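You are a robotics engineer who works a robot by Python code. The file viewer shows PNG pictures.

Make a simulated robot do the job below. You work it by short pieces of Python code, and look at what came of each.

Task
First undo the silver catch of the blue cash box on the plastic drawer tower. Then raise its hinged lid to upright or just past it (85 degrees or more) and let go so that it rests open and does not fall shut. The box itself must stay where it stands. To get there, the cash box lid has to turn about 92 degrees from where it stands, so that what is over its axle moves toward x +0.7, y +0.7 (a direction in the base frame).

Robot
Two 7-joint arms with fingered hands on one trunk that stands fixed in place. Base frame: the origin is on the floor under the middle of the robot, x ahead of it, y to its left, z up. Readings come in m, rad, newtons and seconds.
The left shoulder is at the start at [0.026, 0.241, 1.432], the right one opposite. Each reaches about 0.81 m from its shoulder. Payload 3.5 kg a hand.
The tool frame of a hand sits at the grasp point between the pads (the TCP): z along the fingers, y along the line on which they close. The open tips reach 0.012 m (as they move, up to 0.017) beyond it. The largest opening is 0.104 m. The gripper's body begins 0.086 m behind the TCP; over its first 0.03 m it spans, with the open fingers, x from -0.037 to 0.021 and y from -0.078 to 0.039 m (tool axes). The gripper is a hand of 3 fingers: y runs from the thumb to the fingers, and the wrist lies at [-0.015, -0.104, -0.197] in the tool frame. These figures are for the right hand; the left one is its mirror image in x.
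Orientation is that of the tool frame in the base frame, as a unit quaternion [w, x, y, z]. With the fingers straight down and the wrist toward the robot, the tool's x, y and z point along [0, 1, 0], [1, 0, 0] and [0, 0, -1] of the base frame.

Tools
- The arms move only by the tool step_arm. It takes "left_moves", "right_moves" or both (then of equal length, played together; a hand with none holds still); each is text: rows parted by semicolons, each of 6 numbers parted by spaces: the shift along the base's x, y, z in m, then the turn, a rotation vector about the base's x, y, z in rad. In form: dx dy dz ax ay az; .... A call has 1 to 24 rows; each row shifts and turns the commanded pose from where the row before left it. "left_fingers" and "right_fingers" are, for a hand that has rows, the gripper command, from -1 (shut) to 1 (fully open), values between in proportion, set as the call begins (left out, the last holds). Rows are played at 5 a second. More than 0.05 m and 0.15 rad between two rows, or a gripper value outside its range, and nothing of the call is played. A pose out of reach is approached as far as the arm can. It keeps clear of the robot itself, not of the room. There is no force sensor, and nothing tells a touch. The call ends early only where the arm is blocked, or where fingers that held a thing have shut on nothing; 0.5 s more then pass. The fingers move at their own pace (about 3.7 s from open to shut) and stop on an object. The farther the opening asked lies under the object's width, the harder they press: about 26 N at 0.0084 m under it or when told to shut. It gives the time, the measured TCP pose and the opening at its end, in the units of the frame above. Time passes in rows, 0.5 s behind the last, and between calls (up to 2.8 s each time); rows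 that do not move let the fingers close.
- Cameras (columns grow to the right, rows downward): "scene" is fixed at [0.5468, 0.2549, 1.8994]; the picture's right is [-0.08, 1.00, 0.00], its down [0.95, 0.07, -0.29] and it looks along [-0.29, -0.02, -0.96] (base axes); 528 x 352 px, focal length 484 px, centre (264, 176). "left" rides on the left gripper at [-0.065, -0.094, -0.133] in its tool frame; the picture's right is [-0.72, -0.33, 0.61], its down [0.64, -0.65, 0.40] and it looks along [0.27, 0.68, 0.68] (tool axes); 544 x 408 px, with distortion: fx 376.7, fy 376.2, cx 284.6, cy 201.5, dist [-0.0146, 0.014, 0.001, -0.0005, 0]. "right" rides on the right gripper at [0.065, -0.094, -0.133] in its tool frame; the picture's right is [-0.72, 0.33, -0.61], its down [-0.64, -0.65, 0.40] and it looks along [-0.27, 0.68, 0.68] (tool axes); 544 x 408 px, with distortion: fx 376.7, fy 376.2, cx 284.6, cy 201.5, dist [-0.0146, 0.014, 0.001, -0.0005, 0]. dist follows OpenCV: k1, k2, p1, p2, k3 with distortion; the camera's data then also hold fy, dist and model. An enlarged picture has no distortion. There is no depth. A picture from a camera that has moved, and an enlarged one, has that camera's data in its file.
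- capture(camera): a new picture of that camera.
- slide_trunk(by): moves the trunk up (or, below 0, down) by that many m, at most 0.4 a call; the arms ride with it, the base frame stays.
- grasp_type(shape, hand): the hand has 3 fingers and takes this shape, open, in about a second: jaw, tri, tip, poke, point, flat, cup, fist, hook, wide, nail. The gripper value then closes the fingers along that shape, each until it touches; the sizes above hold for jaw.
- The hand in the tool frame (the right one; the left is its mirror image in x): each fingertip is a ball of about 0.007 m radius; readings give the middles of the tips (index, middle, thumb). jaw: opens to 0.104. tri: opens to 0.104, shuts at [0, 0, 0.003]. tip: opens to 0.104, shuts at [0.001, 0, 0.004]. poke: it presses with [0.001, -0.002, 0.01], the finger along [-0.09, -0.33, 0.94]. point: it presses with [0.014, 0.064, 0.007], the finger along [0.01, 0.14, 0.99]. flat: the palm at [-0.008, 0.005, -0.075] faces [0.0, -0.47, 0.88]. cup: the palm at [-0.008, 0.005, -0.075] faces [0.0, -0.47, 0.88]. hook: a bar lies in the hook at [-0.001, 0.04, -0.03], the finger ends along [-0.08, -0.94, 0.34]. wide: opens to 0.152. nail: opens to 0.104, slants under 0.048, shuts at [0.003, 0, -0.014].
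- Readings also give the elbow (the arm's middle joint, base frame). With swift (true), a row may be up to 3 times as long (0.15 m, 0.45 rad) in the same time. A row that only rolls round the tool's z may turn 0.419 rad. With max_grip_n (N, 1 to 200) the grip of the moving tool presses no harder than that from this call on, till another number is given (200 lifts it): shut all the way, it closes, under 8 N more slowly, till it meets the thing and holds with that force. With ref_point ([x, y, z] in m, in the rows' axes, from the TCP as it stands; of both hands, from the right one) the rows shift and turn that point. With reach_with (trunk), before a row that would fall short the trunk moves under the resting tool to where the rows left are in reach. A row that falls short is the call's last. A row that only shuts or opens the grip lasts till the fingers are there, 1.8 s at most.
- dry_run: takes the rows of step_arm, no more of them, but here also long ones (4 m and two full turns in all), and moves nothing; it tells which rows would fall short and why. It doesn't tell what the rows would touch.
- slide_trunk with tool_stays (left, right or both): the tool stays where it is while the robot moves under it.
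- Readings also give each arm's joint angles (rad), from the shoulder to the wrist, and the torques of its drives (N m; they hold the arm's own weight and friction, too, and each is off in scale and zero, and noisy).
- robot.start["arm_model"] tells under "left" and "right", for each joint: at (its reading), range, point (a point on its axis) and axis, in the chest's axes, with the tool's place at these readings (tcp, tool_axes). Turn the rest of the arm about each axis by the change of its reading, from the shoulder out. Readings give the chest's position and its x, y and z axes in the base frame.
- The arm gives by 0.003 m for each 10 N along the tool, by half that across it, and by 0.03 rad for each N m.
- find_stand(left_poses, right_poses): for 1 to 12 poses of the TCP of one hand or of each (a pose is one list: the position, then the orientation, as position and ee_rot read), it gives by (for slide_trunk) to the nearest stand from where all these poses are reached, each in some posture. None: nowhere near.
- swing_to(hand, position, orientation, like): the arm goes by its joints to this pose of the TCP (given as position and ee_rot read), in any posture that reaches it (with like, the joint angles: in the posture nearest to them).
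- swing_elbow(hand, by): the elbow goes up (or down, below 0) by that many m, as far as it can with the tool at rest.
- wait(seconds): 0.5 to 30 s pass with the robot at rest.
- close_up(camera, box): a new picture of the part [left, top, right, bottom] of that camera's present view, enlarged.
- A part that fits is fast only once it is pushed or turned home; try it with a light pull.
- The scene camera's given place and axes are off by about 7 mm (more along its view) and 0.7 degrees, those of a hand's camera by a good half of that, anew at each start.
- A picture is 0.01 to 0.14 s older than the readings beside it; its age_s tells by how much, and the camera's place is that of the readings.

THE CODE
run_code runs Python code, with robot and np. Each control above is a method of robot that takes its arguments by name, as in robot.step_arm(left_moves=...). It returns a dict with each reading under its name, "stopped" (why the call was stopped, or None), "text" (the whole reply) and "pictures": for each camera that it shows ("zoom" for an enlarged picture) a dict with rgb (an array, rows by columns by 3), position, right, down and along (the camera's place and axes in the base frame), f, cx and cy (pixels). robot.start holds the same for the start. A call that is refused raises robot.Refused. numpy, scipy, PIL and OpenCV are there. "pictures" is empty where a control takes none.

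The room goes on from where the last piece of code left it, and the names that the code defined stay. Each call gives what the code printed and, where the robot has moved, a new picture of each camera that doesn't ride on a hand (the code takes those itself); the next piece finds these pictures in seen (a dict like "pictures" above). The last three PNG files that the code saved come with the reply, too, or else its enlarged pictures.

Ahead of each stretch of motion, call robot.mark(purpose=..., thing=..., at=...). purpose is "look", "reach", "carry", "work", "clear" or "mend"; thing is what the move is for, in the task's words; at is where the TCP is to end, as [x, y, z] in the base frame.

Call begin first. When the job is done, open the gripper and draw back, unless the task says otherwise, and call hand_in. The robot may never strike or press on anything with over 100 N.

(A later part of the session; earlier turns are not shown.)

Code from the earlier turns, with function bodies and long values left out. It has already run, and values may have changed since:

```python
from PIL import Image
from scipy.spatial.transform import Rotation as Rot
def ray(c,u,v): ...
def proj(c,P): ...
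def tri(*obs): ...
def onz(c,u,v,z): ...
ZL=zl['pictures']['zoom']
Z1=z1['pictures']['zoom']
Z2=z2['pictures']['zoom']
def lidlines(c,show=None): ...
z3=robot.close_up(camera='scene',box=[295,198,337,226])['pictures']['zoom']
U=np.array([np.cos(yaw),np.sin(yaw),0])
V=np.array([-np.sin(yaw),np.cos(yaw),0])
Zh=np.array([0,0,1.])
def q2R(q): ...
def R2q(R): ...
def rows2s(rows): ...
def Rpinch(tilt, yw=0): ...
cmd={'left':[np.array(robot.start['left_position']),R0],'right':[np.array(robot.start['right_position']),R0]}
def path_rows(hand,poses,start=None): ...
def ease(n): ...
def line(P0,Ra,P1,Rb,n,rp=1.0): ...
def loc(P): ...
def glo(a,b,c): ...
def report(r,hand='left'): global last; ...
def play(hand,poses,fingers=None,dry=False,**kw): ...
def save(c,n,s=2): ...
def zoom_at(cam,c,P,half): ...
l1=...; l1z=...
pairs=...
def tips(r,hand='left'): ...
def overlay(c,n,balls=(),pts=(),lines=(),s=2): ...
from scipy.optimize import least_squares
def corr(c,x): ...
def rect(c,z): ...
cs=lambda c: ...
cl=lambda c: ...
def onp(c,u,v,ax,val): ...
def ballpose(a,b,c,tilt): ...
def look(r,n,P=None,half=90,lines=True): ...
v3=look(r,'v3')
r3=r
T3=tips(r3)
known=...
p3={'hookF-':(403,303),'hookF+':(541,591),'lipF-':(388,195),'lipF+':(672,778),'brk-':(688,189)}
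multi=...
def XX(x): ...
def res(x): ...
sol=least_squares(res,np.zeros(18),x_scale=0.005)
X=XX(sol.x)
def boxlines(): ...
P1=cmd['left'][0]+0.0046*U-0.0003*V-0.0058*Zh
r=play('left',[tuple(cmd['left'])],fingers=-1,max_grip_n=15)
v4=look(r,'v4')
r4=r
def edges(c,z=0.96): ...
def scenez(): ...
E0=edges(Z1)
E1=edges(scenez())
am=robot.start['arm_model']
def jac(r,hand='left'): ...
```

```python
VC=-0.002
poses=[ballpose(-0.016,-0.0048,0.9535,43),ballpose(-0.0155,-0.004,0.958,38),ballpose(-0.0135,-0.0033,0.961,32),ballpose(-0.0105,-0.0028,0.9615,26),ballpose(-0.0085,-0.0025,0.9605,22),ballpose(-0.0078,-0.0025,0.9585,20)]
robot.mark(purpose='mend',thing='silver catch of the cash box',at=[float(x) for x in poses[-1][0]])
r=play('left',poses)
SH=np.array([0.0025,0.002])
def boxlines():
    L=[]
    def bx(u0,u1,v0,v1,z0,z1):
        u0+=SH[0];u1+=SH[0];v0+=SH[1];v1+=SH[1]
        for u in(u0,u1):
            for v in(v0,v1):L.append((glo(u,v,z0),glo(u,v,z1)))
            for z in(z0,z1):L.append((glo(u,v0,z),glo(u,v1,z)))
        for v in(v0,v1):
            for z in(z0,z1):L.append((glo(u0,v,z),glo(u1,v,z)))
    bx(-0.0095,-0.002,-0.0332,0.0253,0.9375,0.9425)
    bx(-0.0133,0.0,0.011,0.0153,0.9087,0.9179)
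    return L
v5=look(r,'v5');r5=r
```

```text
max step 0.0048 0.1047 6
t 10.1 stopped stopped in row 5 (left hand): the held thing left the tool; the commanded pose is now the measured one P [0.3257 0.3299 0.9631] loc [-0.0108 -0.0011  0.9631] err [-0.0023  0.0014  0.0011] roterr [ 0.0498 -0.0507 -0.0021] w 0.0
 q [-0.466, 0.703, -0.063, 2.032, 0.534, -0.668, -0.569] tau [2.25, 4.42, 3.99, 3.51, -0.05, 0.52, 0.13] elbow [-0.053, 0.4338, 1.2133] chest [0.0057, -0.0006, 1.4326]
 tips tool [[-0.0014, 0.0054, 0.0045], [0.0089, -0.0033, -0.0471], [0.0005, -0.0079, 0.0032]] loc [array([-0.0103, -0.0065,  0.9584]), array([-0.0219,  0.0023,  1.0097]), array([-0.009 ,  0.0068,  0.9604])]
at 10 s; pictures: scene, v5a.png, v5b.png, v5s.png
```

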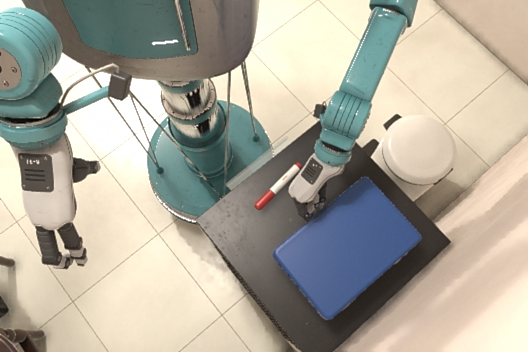

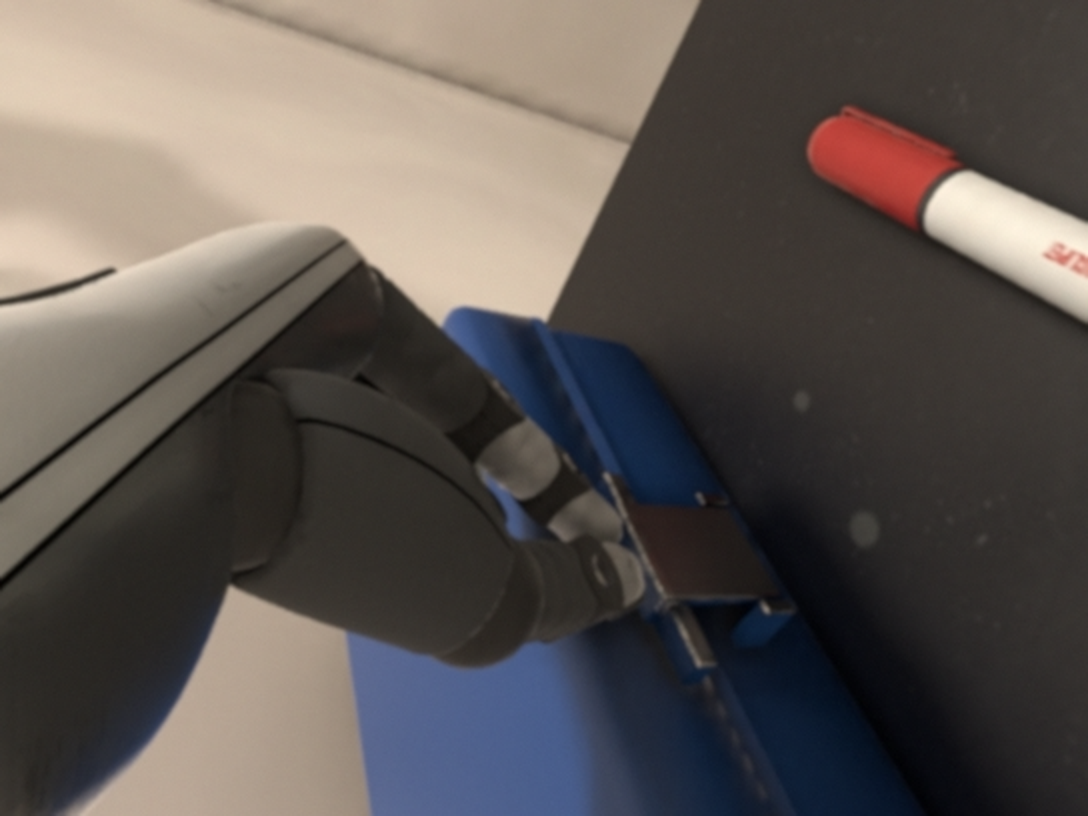

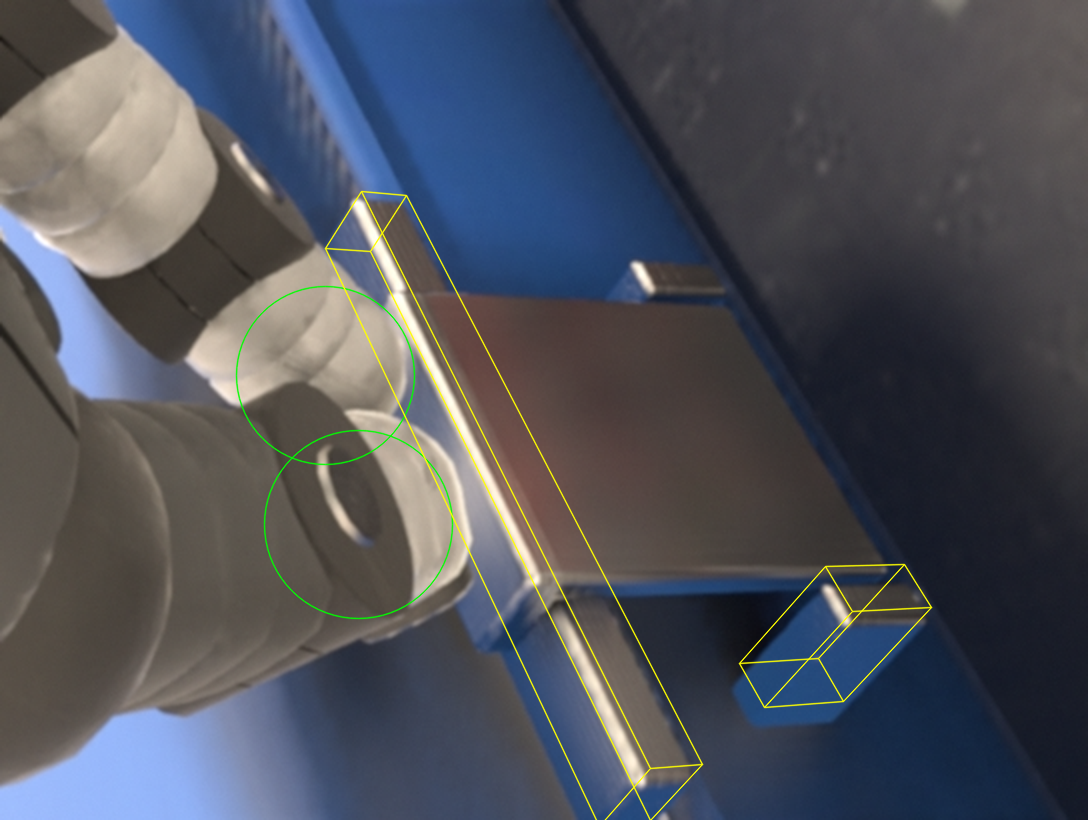

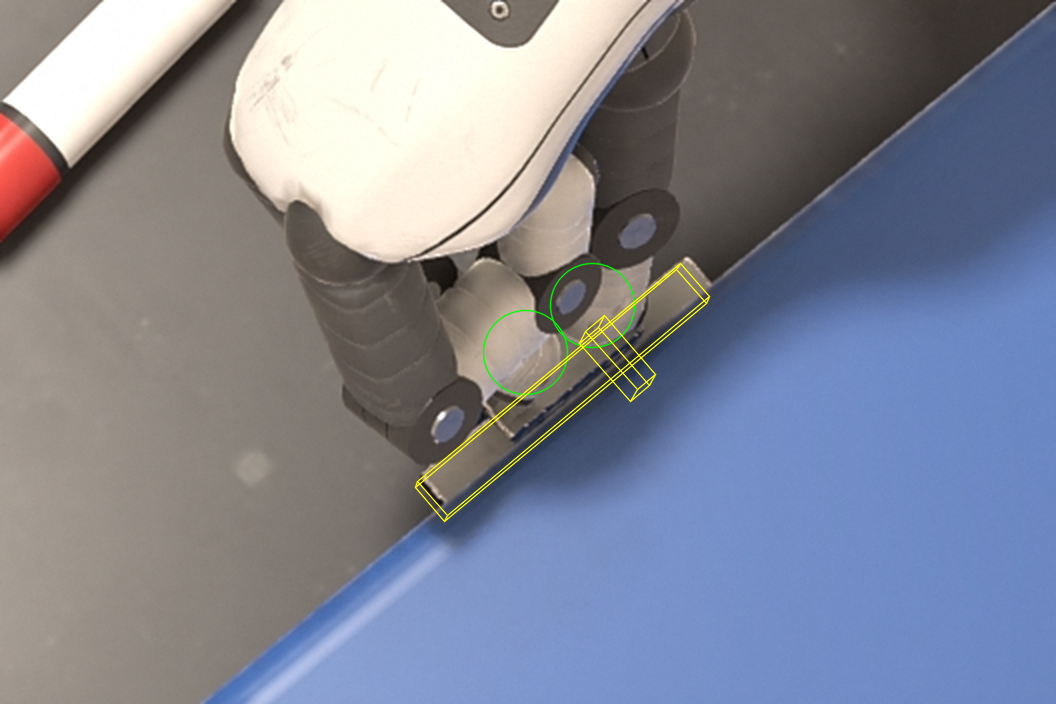

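```python
cmd['left']=[np.array(r['left_position']),q2R(r['left_ee_rot'])]
_play=play
def play(hand,poses,**kw):
    r=_play(hand,poses,**kw)
    if r['stopped'] and not kw.get('dry'):
        cmd[hand]=[np.array(r[hand+'_position']),q2R(r[hand+'_ee_rot'])]
    return r
P,R=cmd['left']
poses=[(P+a*U+b*V+c*Zh,R) for a,b,c in[(0.0018,-0.001,-0.0008),(0.0027,-0.0015,-0.003),(0.0027,-0.0015,-0.006),(0.0027,-0.0015,-0.0085)]]
robot.mark(purpose='work',thing='silver catch of the cash box',at=[float(x) for x in poses[-1][0]])
r=play('left',poses)
v6=look(r,'v6');r6=r
print(edges(scenez())-E0)
save(v6[0],'v6a');overlay(cl(v6[1]),'v6b',tips(r)[::2],lines=boxlines());overlay(cs(v6[2]),'v6s',tips(r)[::2])
```

```text
max step 0.003 0.0 4
t 11.4 stopped None P [0.3314 0.3294 0.9616] loc [-0.0071 -0.0054  0.9616] err [ 0.001  -0.0029  0.007 ] roterr [-0.0004 -0.0116  0.0035] w 0.0
 q [-0.45, 0.698, -0.072, 2.014, 0.532, -0.658, -0.572] tau [-1.22, 4.41, 1.24, -0.9, -0.17, -0.6, 0.02] elbow [-0.0519, 0.4299, 1.2115] chest [0.0051, -0.0015, 1.4327]
 tips tool [[-0.0061, 0.0009, 0.0037], [0.0088, -0.0033, -0.0542], [0.0001, -0.0077, 0.0035]] loc [array([-0.0111, -0.0064,  0.9557]), array([-0.0216, -0.0017,  1.0145]), array([-0.0056,  0.0023,  0.9584])]
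[[ 0.0259  0.0149 -0.0136 -0.0088]
 [ 0.0034  0.0026  0.0031  0.0027]]
at 12 s; pictures: scene, v6a.png, v6b.png, v6s.png
```

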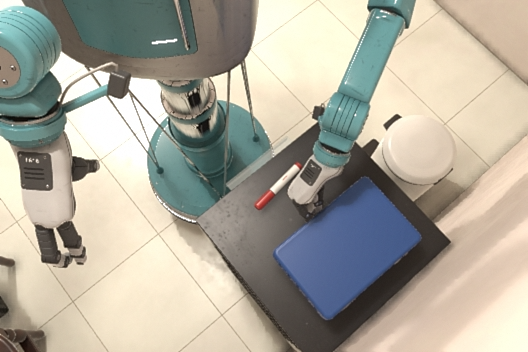

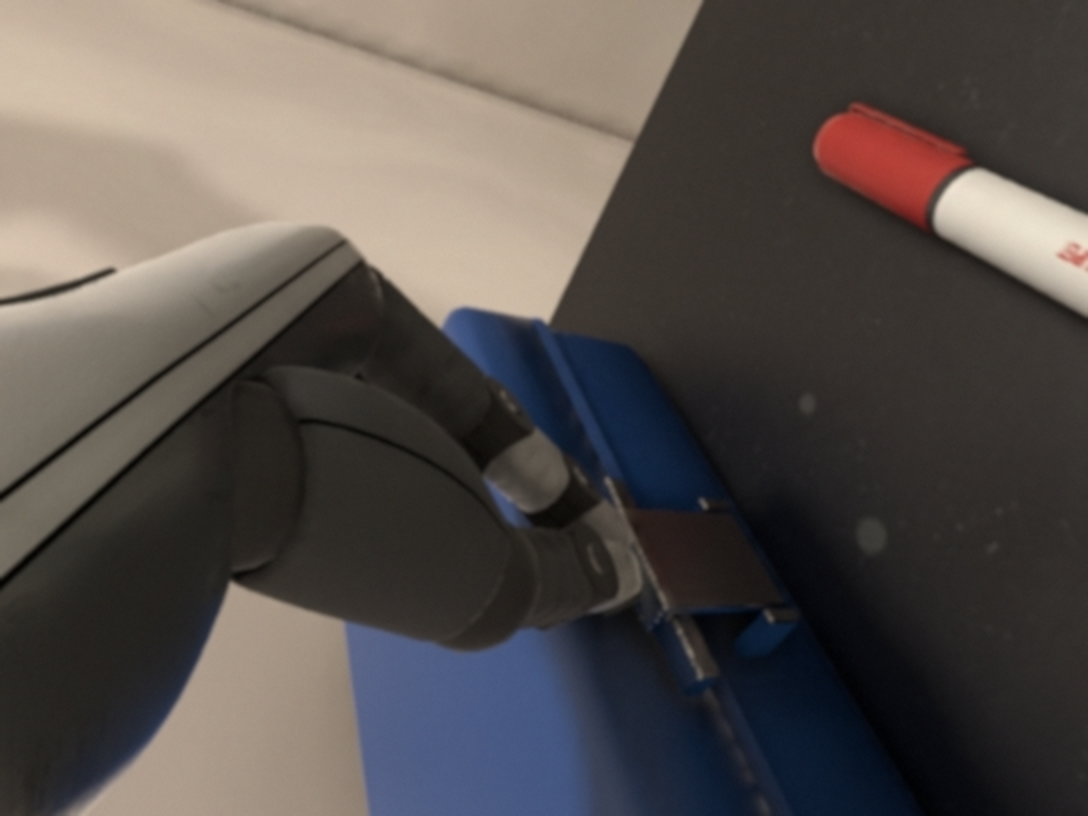

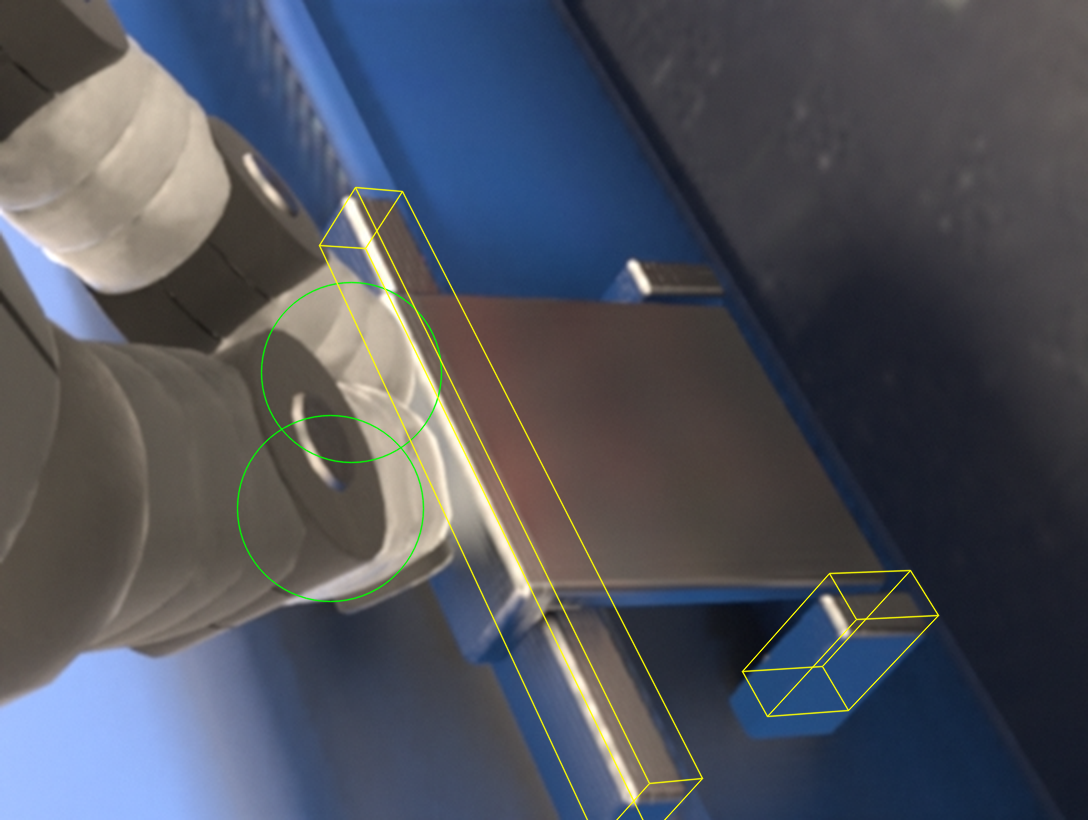

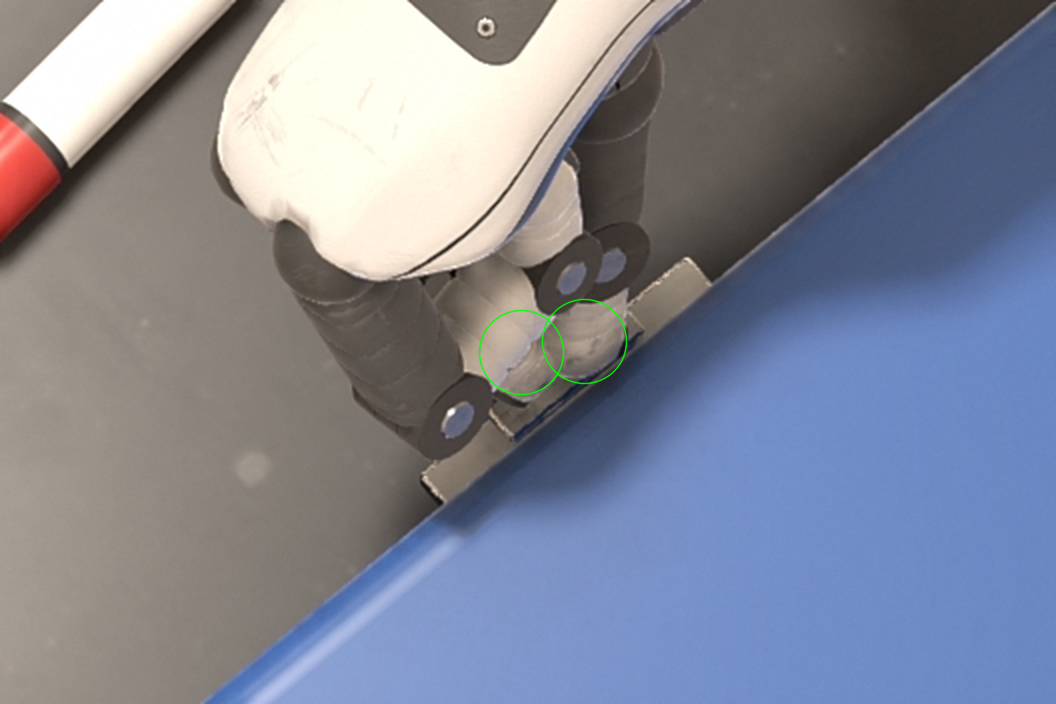

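```python
def force(r,r0):
    J=jac(r);dt=np.array(r['left_joint torques'])-r0['left_joint torques'];w=1/np.array([.5,.5,.4,.4,.1,.1,.05])
    return np.linalg.lstsq(J*w[:,None],dt*w,rcond=None)[0]
print(force(r6,r5))
b=zoom_at('left',cl(v6[0]),glo(-0.007,0,0.951),46)
im=(255*(b['rgb']/255.)**0.8).astype(np.uint8);Image.fromarray(im).resize((1088,816),Image.LANCZOS).save('c.png')
```

```text
[  3.3003  -2.2236 -14.6848]
at 12 s; pictures: c.png
```

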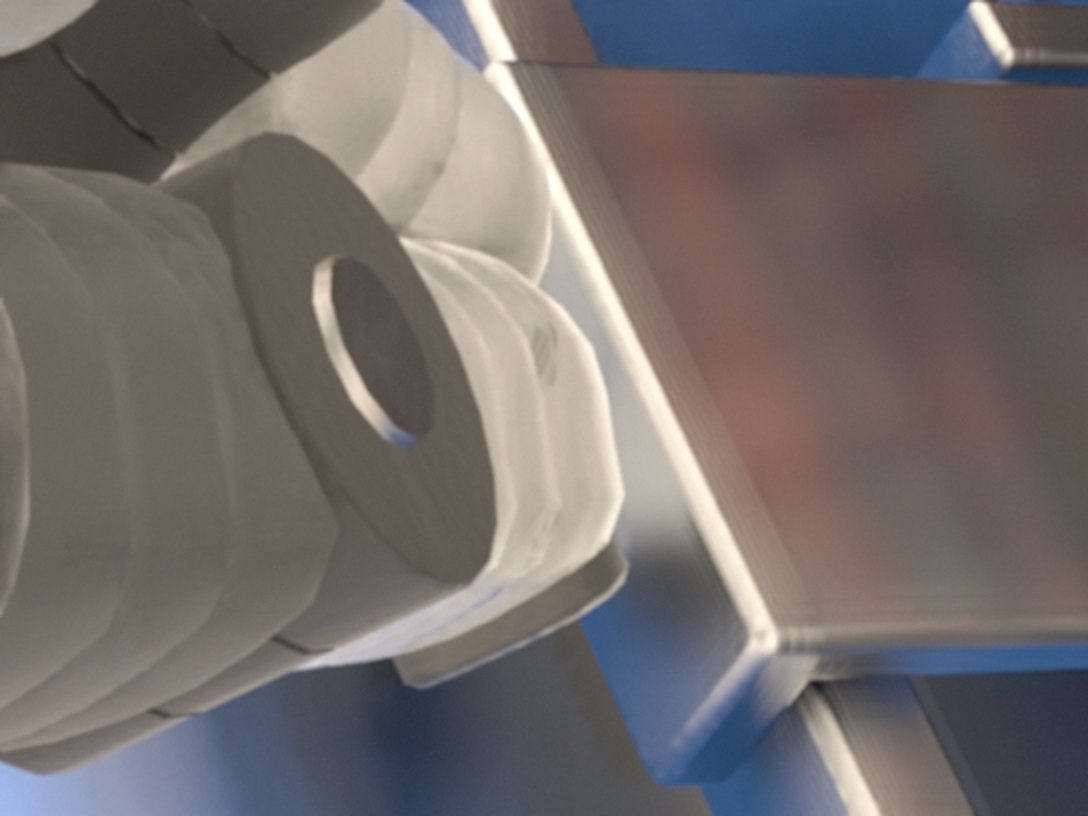

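```python
P,R=cmd['left']
poses=[(P+a*U+c*Zh,R) for a,c in[(-0.002,0),(-0.005,0),(-0.008,0)]]
robot.mark(purpose='work',thing='silver catch of the cash box',at=[float(x) for x in poses[-1][0]])
r=play('left',poses)
print(edges(scenez())-E0);print(force(r,r5))
v7=look(r,'v7');r7=r
```

```text
max step 0.003 0.0 3
t 12.8 stopped None P [0.3259 0.3248 0.9603] loc [-0.0143 -0.0048  0.9603] err [ 0.0019 -0.0023  0.0057] roterr [-0.0019 -0.0118  0.0006] w 0.0
 q [-0.466, 0.682, -0.072, 2.026, 0.508, -0.656, -0.569] tau [-0.84, 3.07, 0.88, 0.52, 0.02, -0.75, 0.23] elbow [-0.0568, 0.4295, 1.2114] chest [0.005, -0.0014, 1.4326]
 tips tool [[-0.0014, 0.0018, 0.0038], [0.0085, -0.0035, -0.0581], [0.0028, -0.0062, 0.0031]] loc [array([-0.014 , -0.0067,  0.9563]), array([-0.0306, -0.0007,  1.0167]), array([-0.0104,  0.0014,  0.9586])]
[[ 0.0258  0.0148 -0.0132 -0.0127]
 [ 0.0034  0.0026  0.003   0.0031]]
[ -0.1379  -0.7946 -10.9906]
at 13 s; pictures: scene, v7a.png, v7b.png, v7s.png
```

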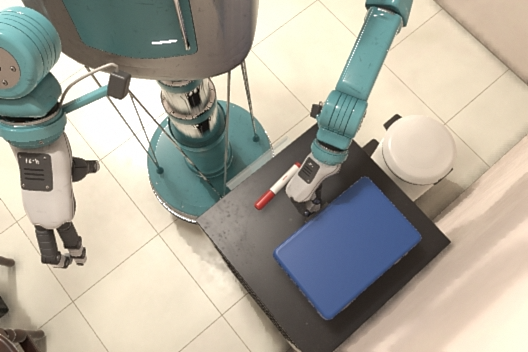

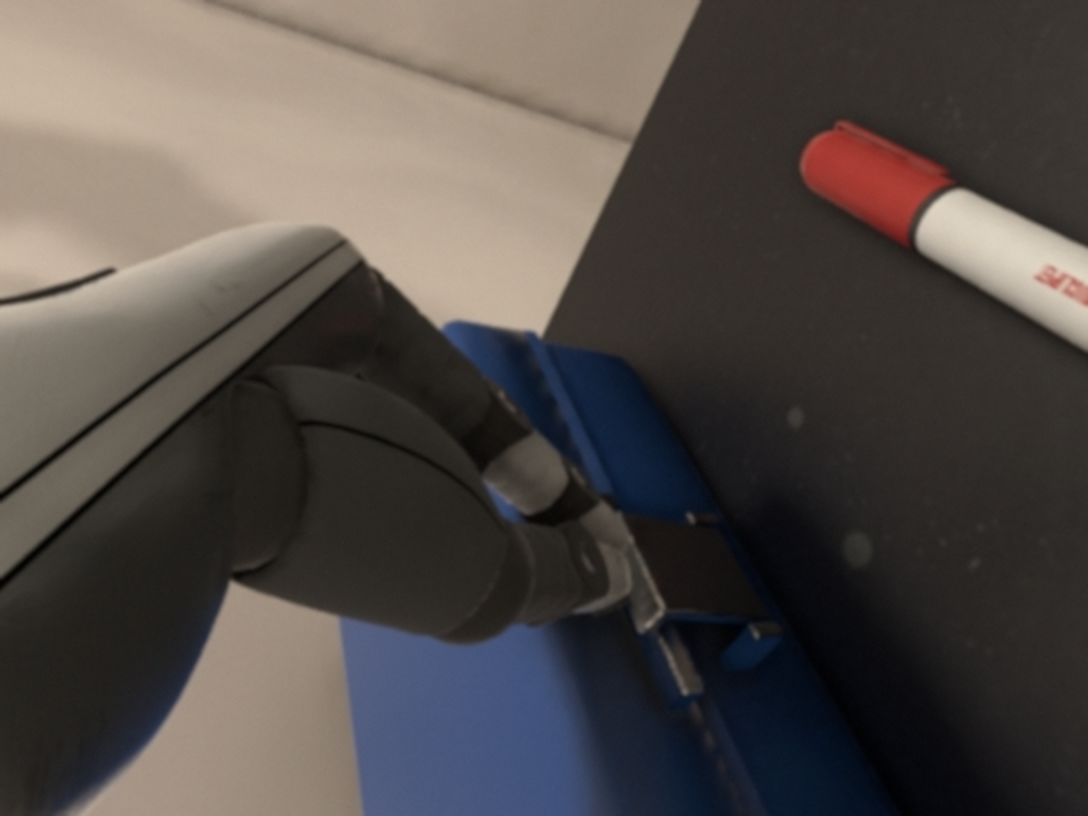

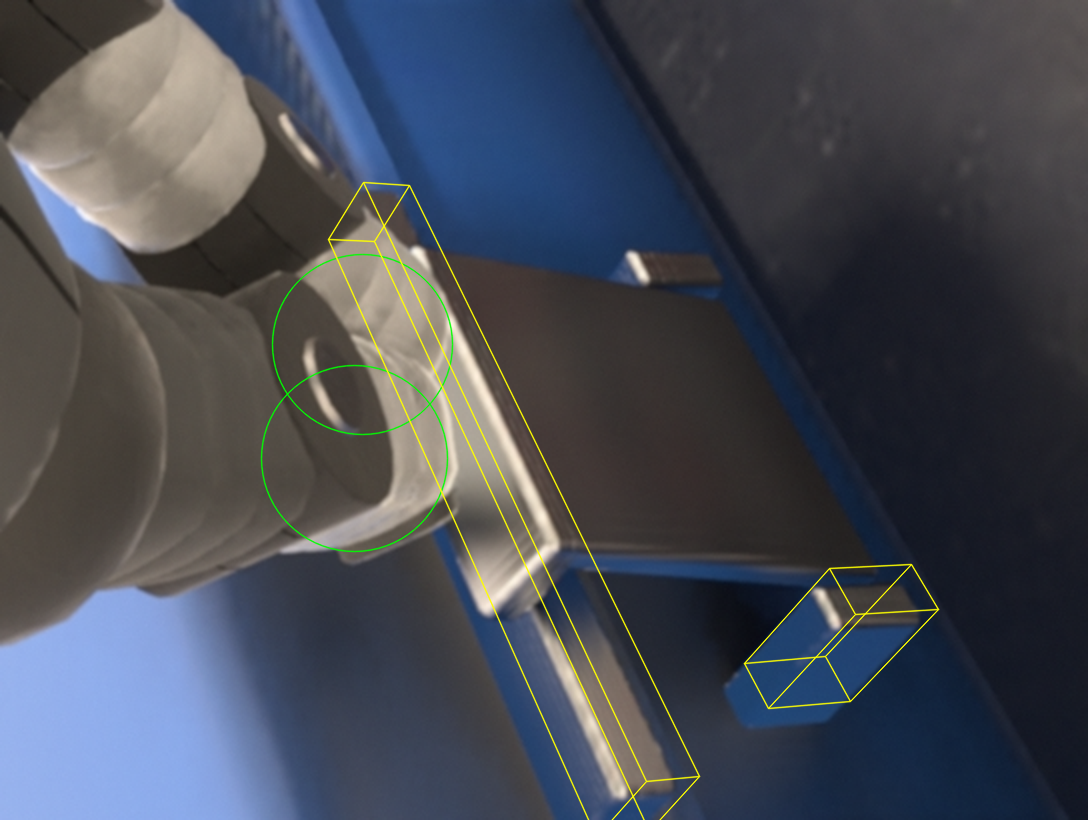

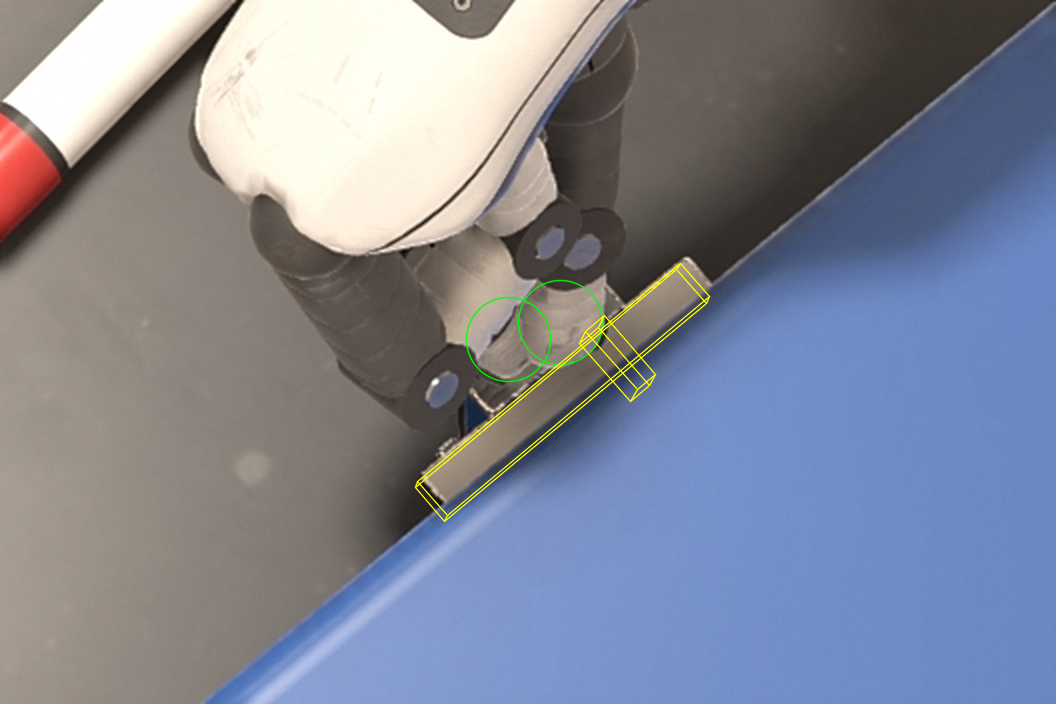

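```python
def edge(ph):
    t=np.radians(ph);return np.array([0.0073*np.cos(t)-0.0338*np.sin(t),0.0073*np.sin(t)+0.0338*np.cos(t)])
M7=loc(r7['left_position']);R7=cmd['left'][1]
def catchpose(ph):
    e=edge(ph)-edge(10);pu=np.interp(ph,[10,30,50,70],[0.0019,0.001,-0.0005,-0.002]);pz=np.interp(ph,[10,30,50,70],[0.0057,0.004,0.002,0.001])
    return glo(M7[0]+e[0]-pu,-0.003,M7[2]+e[1]-pz),R7
poses=[catchpose(ph) for ph in(17,26,36,46,56,65)]
robot.mark(purpose='work',thing='silver catch of the cash box',at=[float(x) for x in poses[-1][0]])
r=play('left',poses)
print(edges(scenez())-E0);print(force(r,r5))
v8=look(r,'v8',P=glo(-0.022,VC,0.93));r8=r
```

```text
max step 0.0052 0.0 6
t 14.5 stopped None P [0.3039 0.3051 0.9464] loc [-0.0438 -0.0034  0.9464] err [-0.0023 -0.0004  0.001 ] roterr [-0.0017 -0.0033  0.0038] w 0.0
 q [-0.513, 0.613, -0.093, 2.049, 0.419, -0.653, -0.56] tau [1.91, 4.02, 4.06, 1.78, -0.66, 0.34, -0.02] elbow [-0.0768, 0.4145, 1.202] chest [0.0049, -0.0014, 1.4326]
 tips tool [[-0.0019, 0.003, 0.0033], [0.0085, -0.005, -0.0479], [0.002, -0.0084, 0.0046]] loc [array([-0.0441, -0.0064,  0.9426]), array([-0.0556,  0.0018,  0.9936]), array([-0.0401,  0.005 ,  0.943 ])]
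[[ 0.0138  0.0157 -0.0131 -0.0127]
 [ 0.0025  0.0027  0.003   0.0031]]
[ 4.4011 -1.463  -6.3348]
at 15 s; pictures: scene, v8a.png, v8b.png, v8s.png
```

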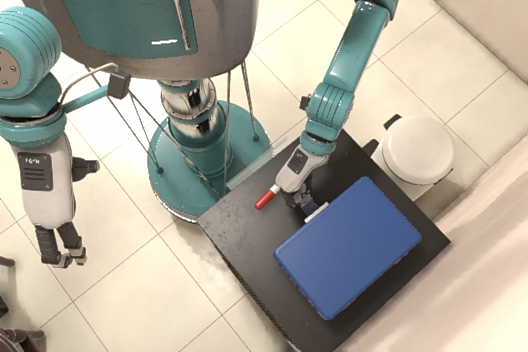

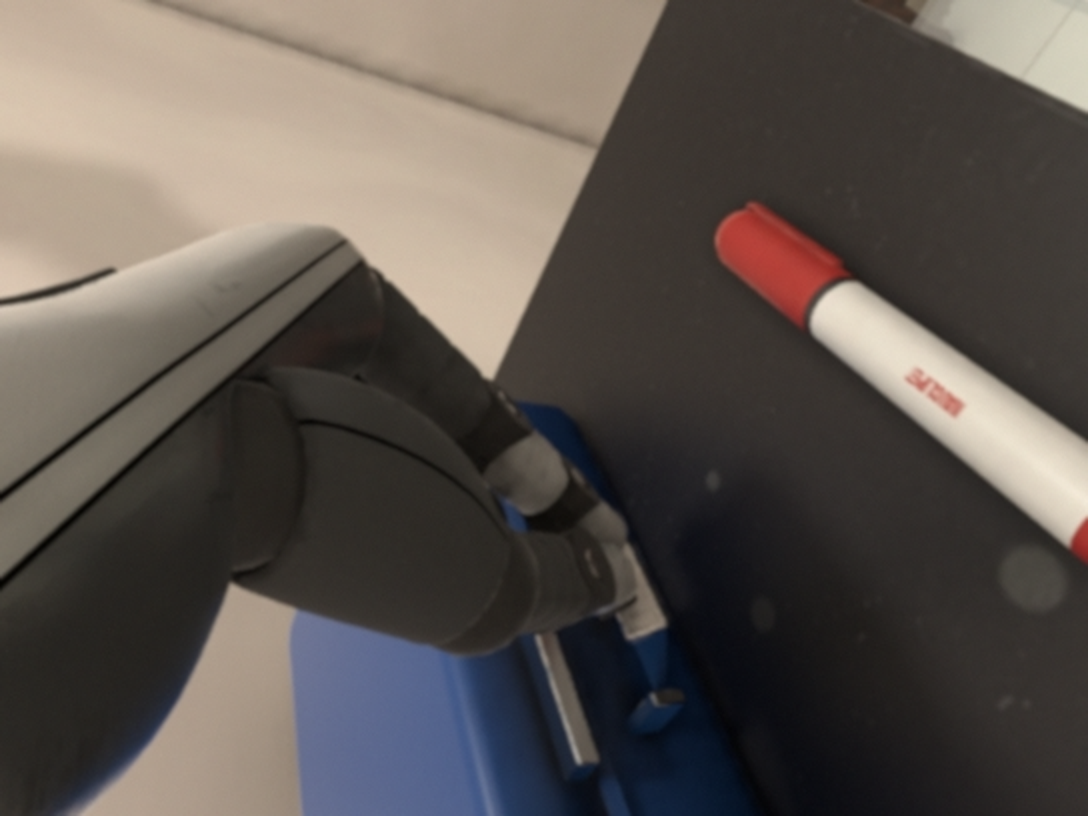

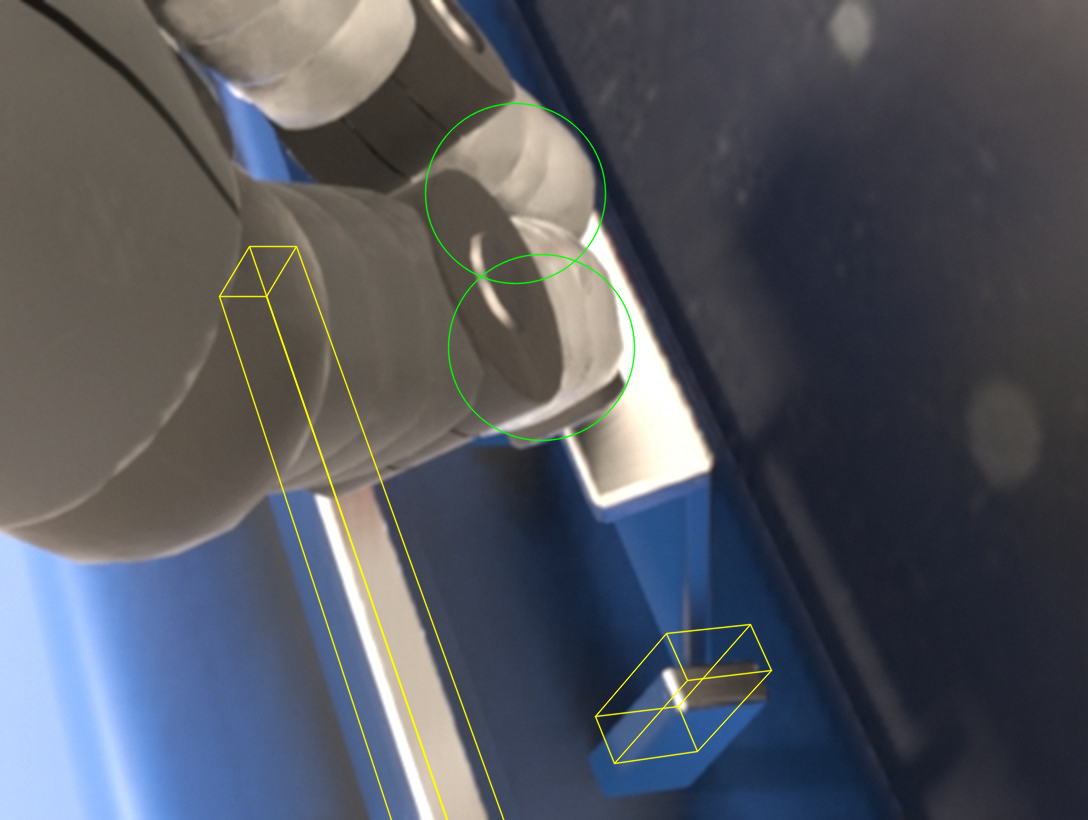

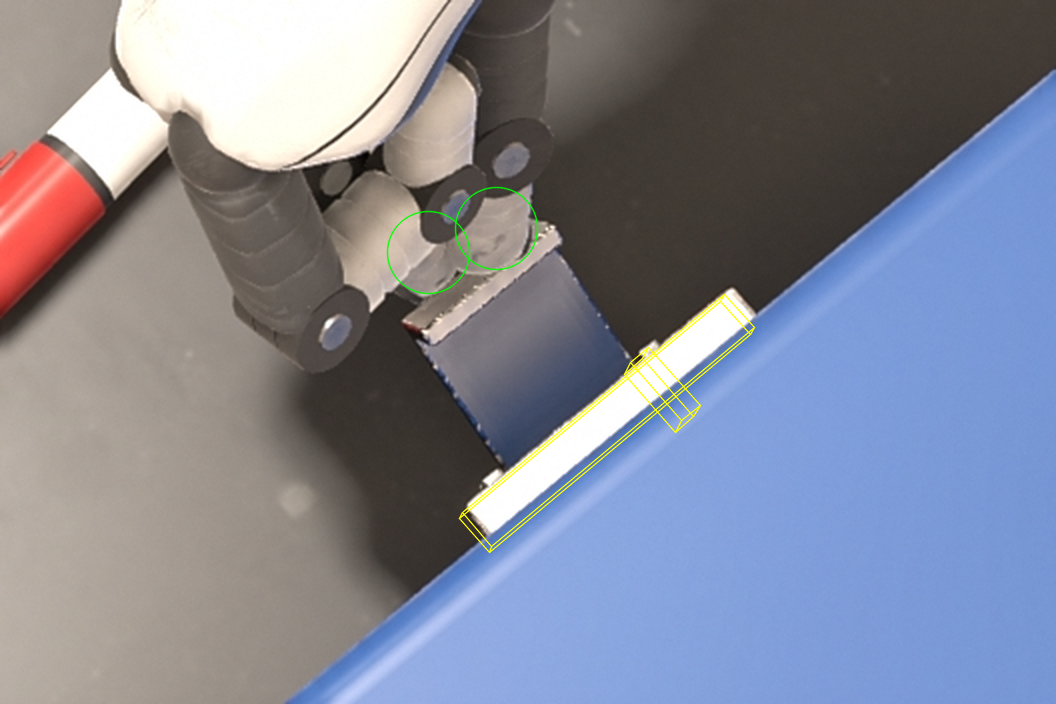

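```python
P,e=tri((cl(v8[1]),598/2,505/2),(cs(v8[2]),548/2,225/2));print(loc(P),e)
print(onp(cl(v8[1]),598/2,505/2,1,0.013),onp(cl(v8[1]),712/2,465/2,1,0.013),onp(cl(v8[1]),682/2,708/2,1,0.018))
P,R=cmd['left']
poses=[]
for ph in(61,69,77):
    e=edge(ph)-edge(55);poses.append((P+e[0]*U+e[1]*Zh,R))
robot.mark(purpose='work',thing='silver catch of the cash box',at=[float(x) for x in poses[-1][0]])
r=play('left',poses)
print(edges(scenez())-E0);print(force(r,r5))
v9=look(r,'v9',P=glo(-0.026,VC,0.925),lines=False);r9=r
```

```text
[-0.0347  0.014   0.9389] [0.0011, 0.0011]
[-0.0311  0.013   0.9364] [-0.0356  0.013   0.9282] [-0.0074  0.018   0.9167]
max step 0.0048 0.0 3
t 16.4 stopped None P [0.2994 0.3027 0.9346] loc [-0.0487 -0.0019  0.9346] err [ 0.0007  0.0011 -0.0001] roterr [ 0.0001 -0.0025  0.0042] w 0.0
 q [-0.518, 0.592, -0.108, 2.018, 0.4, -0.62, -0.572] tau [0.49, 3.55, 2.65, 3.87, -0.01, 0.62, 0.12] elbow [-0.0776, 0.4041, 1.2015] chest [0.0056, -0.0007, 1.4325]
 tips tool [[-0.0052, 0.0018, 0.0038], [0.0083, -0.0044, -0.0543], [0.0026, -0.0079, 0.001]] loc [array([-0.0518, -0.0037,  0.929 ]), array([-0.0633,  0.0026,  0.9875]), array([-0.0459,  0.006 ,  0.9347])]
[[ 0.0134  0.0154 -0.0136 -0.0127]
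 [ 0.0025  0.0027  0.003   0.0031]]
[-1.2771 -0.4819 -0.147 ]
at 16 s; pictures: scene, v9a.png, v9b.png, v9s.png
```

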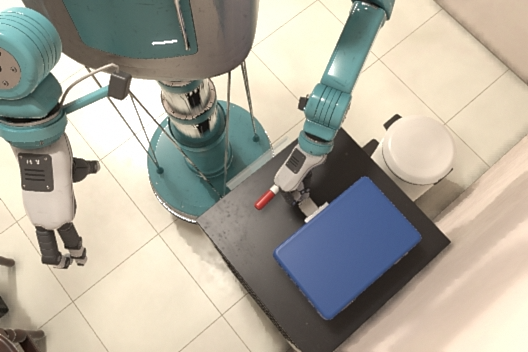

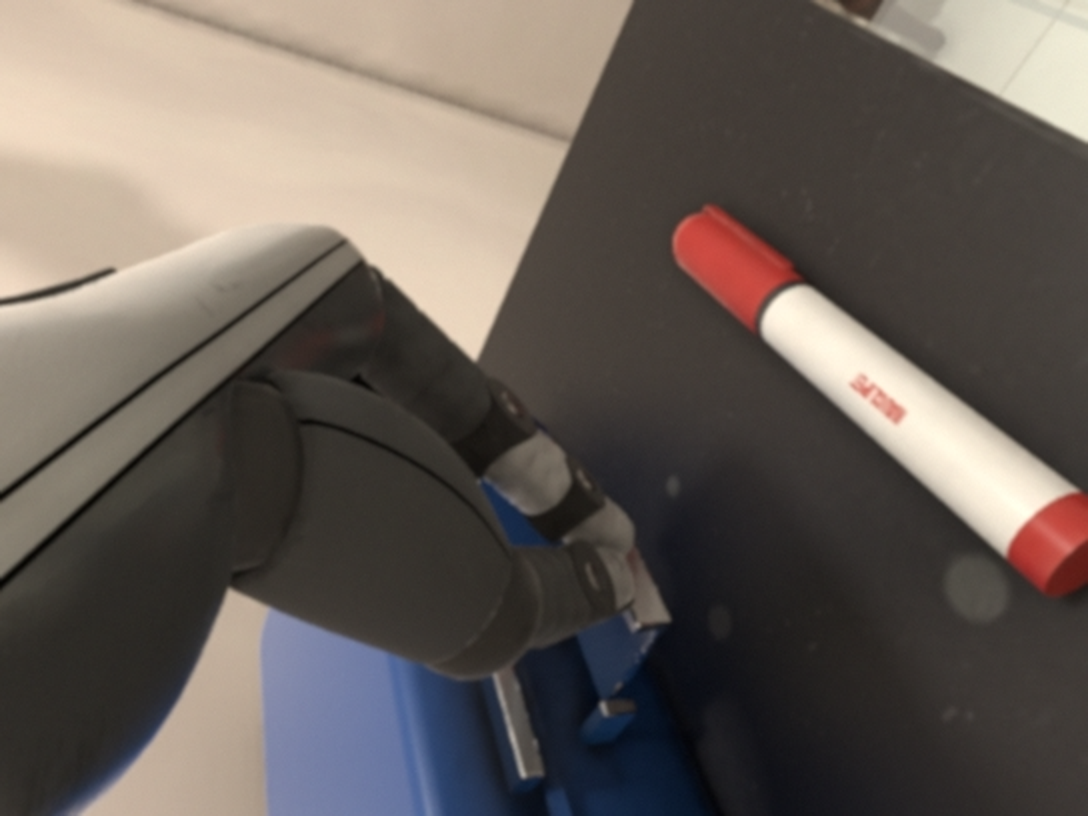

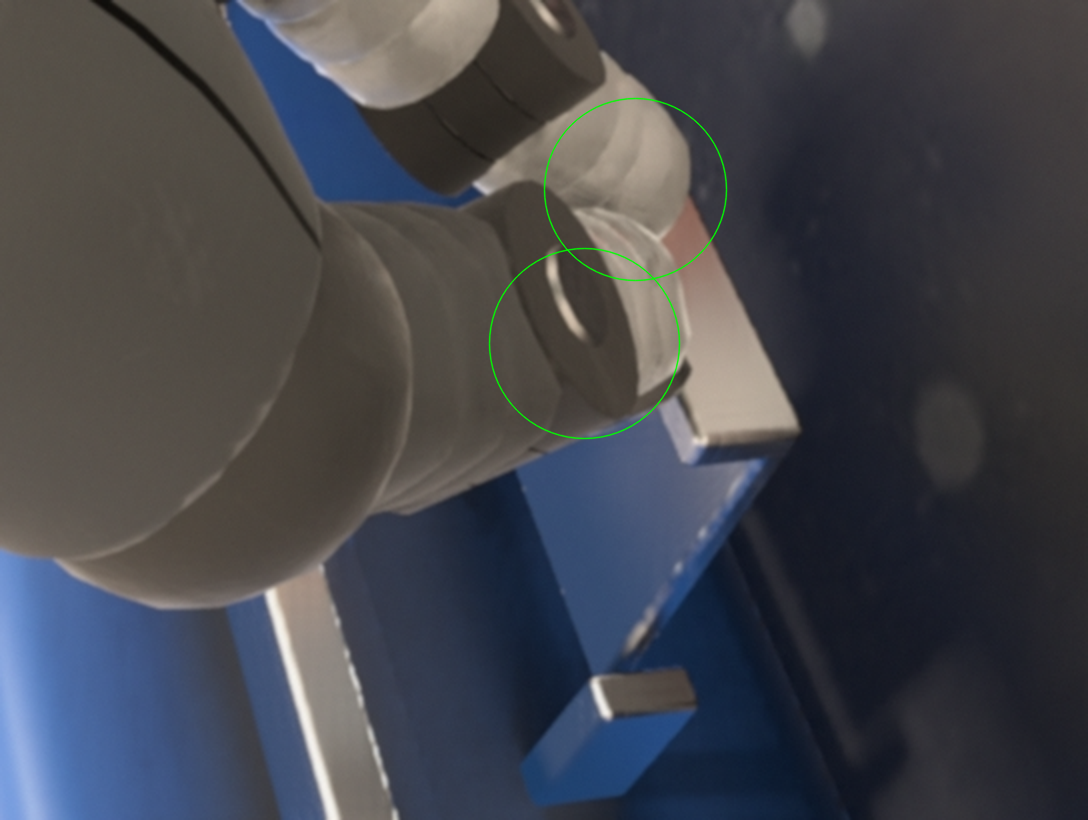

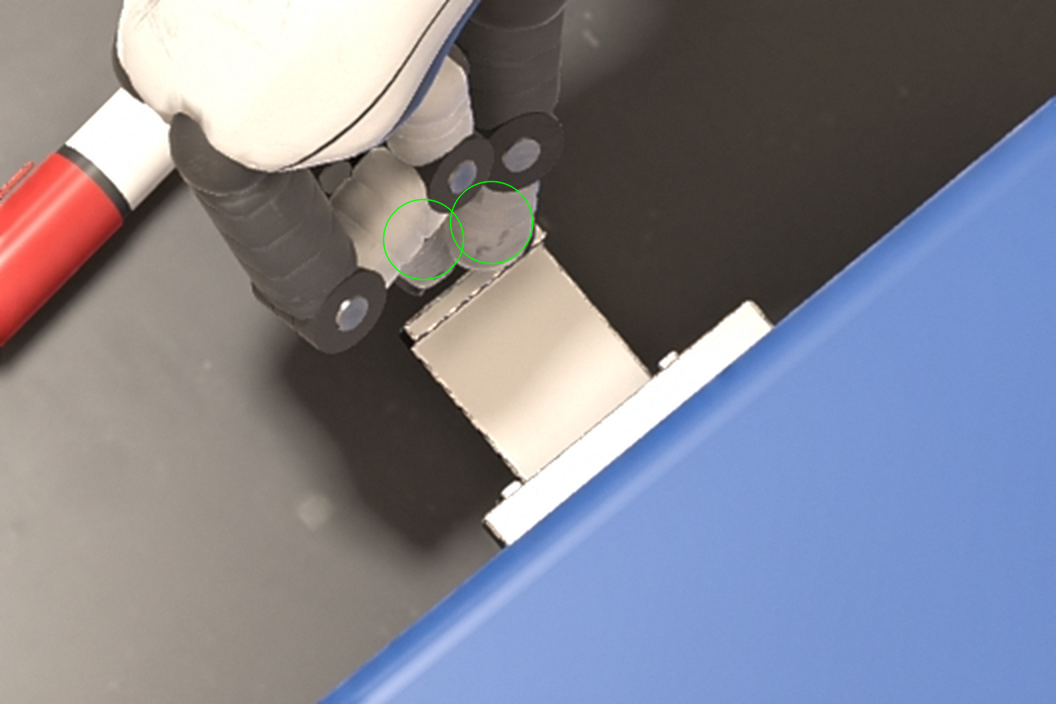

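```python
a_=onp(cl(v9[1]),700/2,445/2,1,0.013);b_=onp(cl(v9[1]),800/2,432/2,1,0.013);print(a_,b_,onp(cl(v9[1]),607/2,720/2,1,0.018))
print('lip',onp(cs(v9[2]),482/2,519/2,2,0.9425),onp(cs(v9[2]),750/2,299/2,2,0.9425))
VC=-0.0018
poses=[ballpose(a,VC,c,t) for a,c,t in[(-0.0495,0.935,27),(-0.050,0.941,34),(-0.047,0.945,42),(-0.042,0.9455,50),(-0.035,0.942,57),(-0.027,0.9375,61),(-0.019,0.933,62),(-0.013,0.9295,62),(-0.0105,0.928,62)]]
d=_play('left',poses,dry=True)
if 'every row' in d['text']:
    robot.mark(purpose='reach',thing='cash box lid',at=[float(x) for x in poses[-1][0]])
    r=play('left',poses,fingers=-0.9)
    print(edges(scenez())-E0)
    v10=look(r,'v10',P=glo(-0.014,VC,0.93));r10=r
```

```text
[-0.0428  0.013   0.9257] [-0.0438  0.013   0.9169] [-0.012   0.018   0.9199]
lip [-0.0073 -0.0304  0.9425] [-0.007   0.029   0.9425]
max step 0.0092 0.1396 9
every row is in reach
left fingertips at the last pose, as now bent (base frame): [[0.328, 0.328, 0.925], [0.292, 0.301, 0.964], [0.322, 0.336, 0.931]]
max step 0.0092 0.1396 9
t 18.5 stopped None P [0.3256 0.3289 0.931 ] loc [-0.0116 -0.0017  0.931 ] err [0.0018 0.0001 0.0009] roterr [-0.0042 -0.0027 -0.003 ] w 0.007
 q [-0.564, 0.077, 0.079, 1.77, -0.354, -0.007, -0.785] tau [-0.28, 0.24, 0.59, 4.21, 0.05, 0.64, 0.16] elbow [-0.1162, 0.2661, 1.1645] chest [0.0068, -0.0003, 1.4313]
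 tips tool [[-0.0012, 0.0095, 0.0034], [0.0084, -0.0036, -0.0485], [-0.0002, -0.0103, 0.0039]] loc [array([-0.0092, -0.0112,  0.9284]), array([-0.0504,  0.0022,  0.9612]), array([-0.0082,  0.0086,  0.9289])]
[[ 0.0143  0.0154 -0.0133 -0.0122]
 [ 0.0025  0.0027  0.003   0.0031]]
at 19 s; pictures: scene, v10a.png, v10b.png, v10s.png
```

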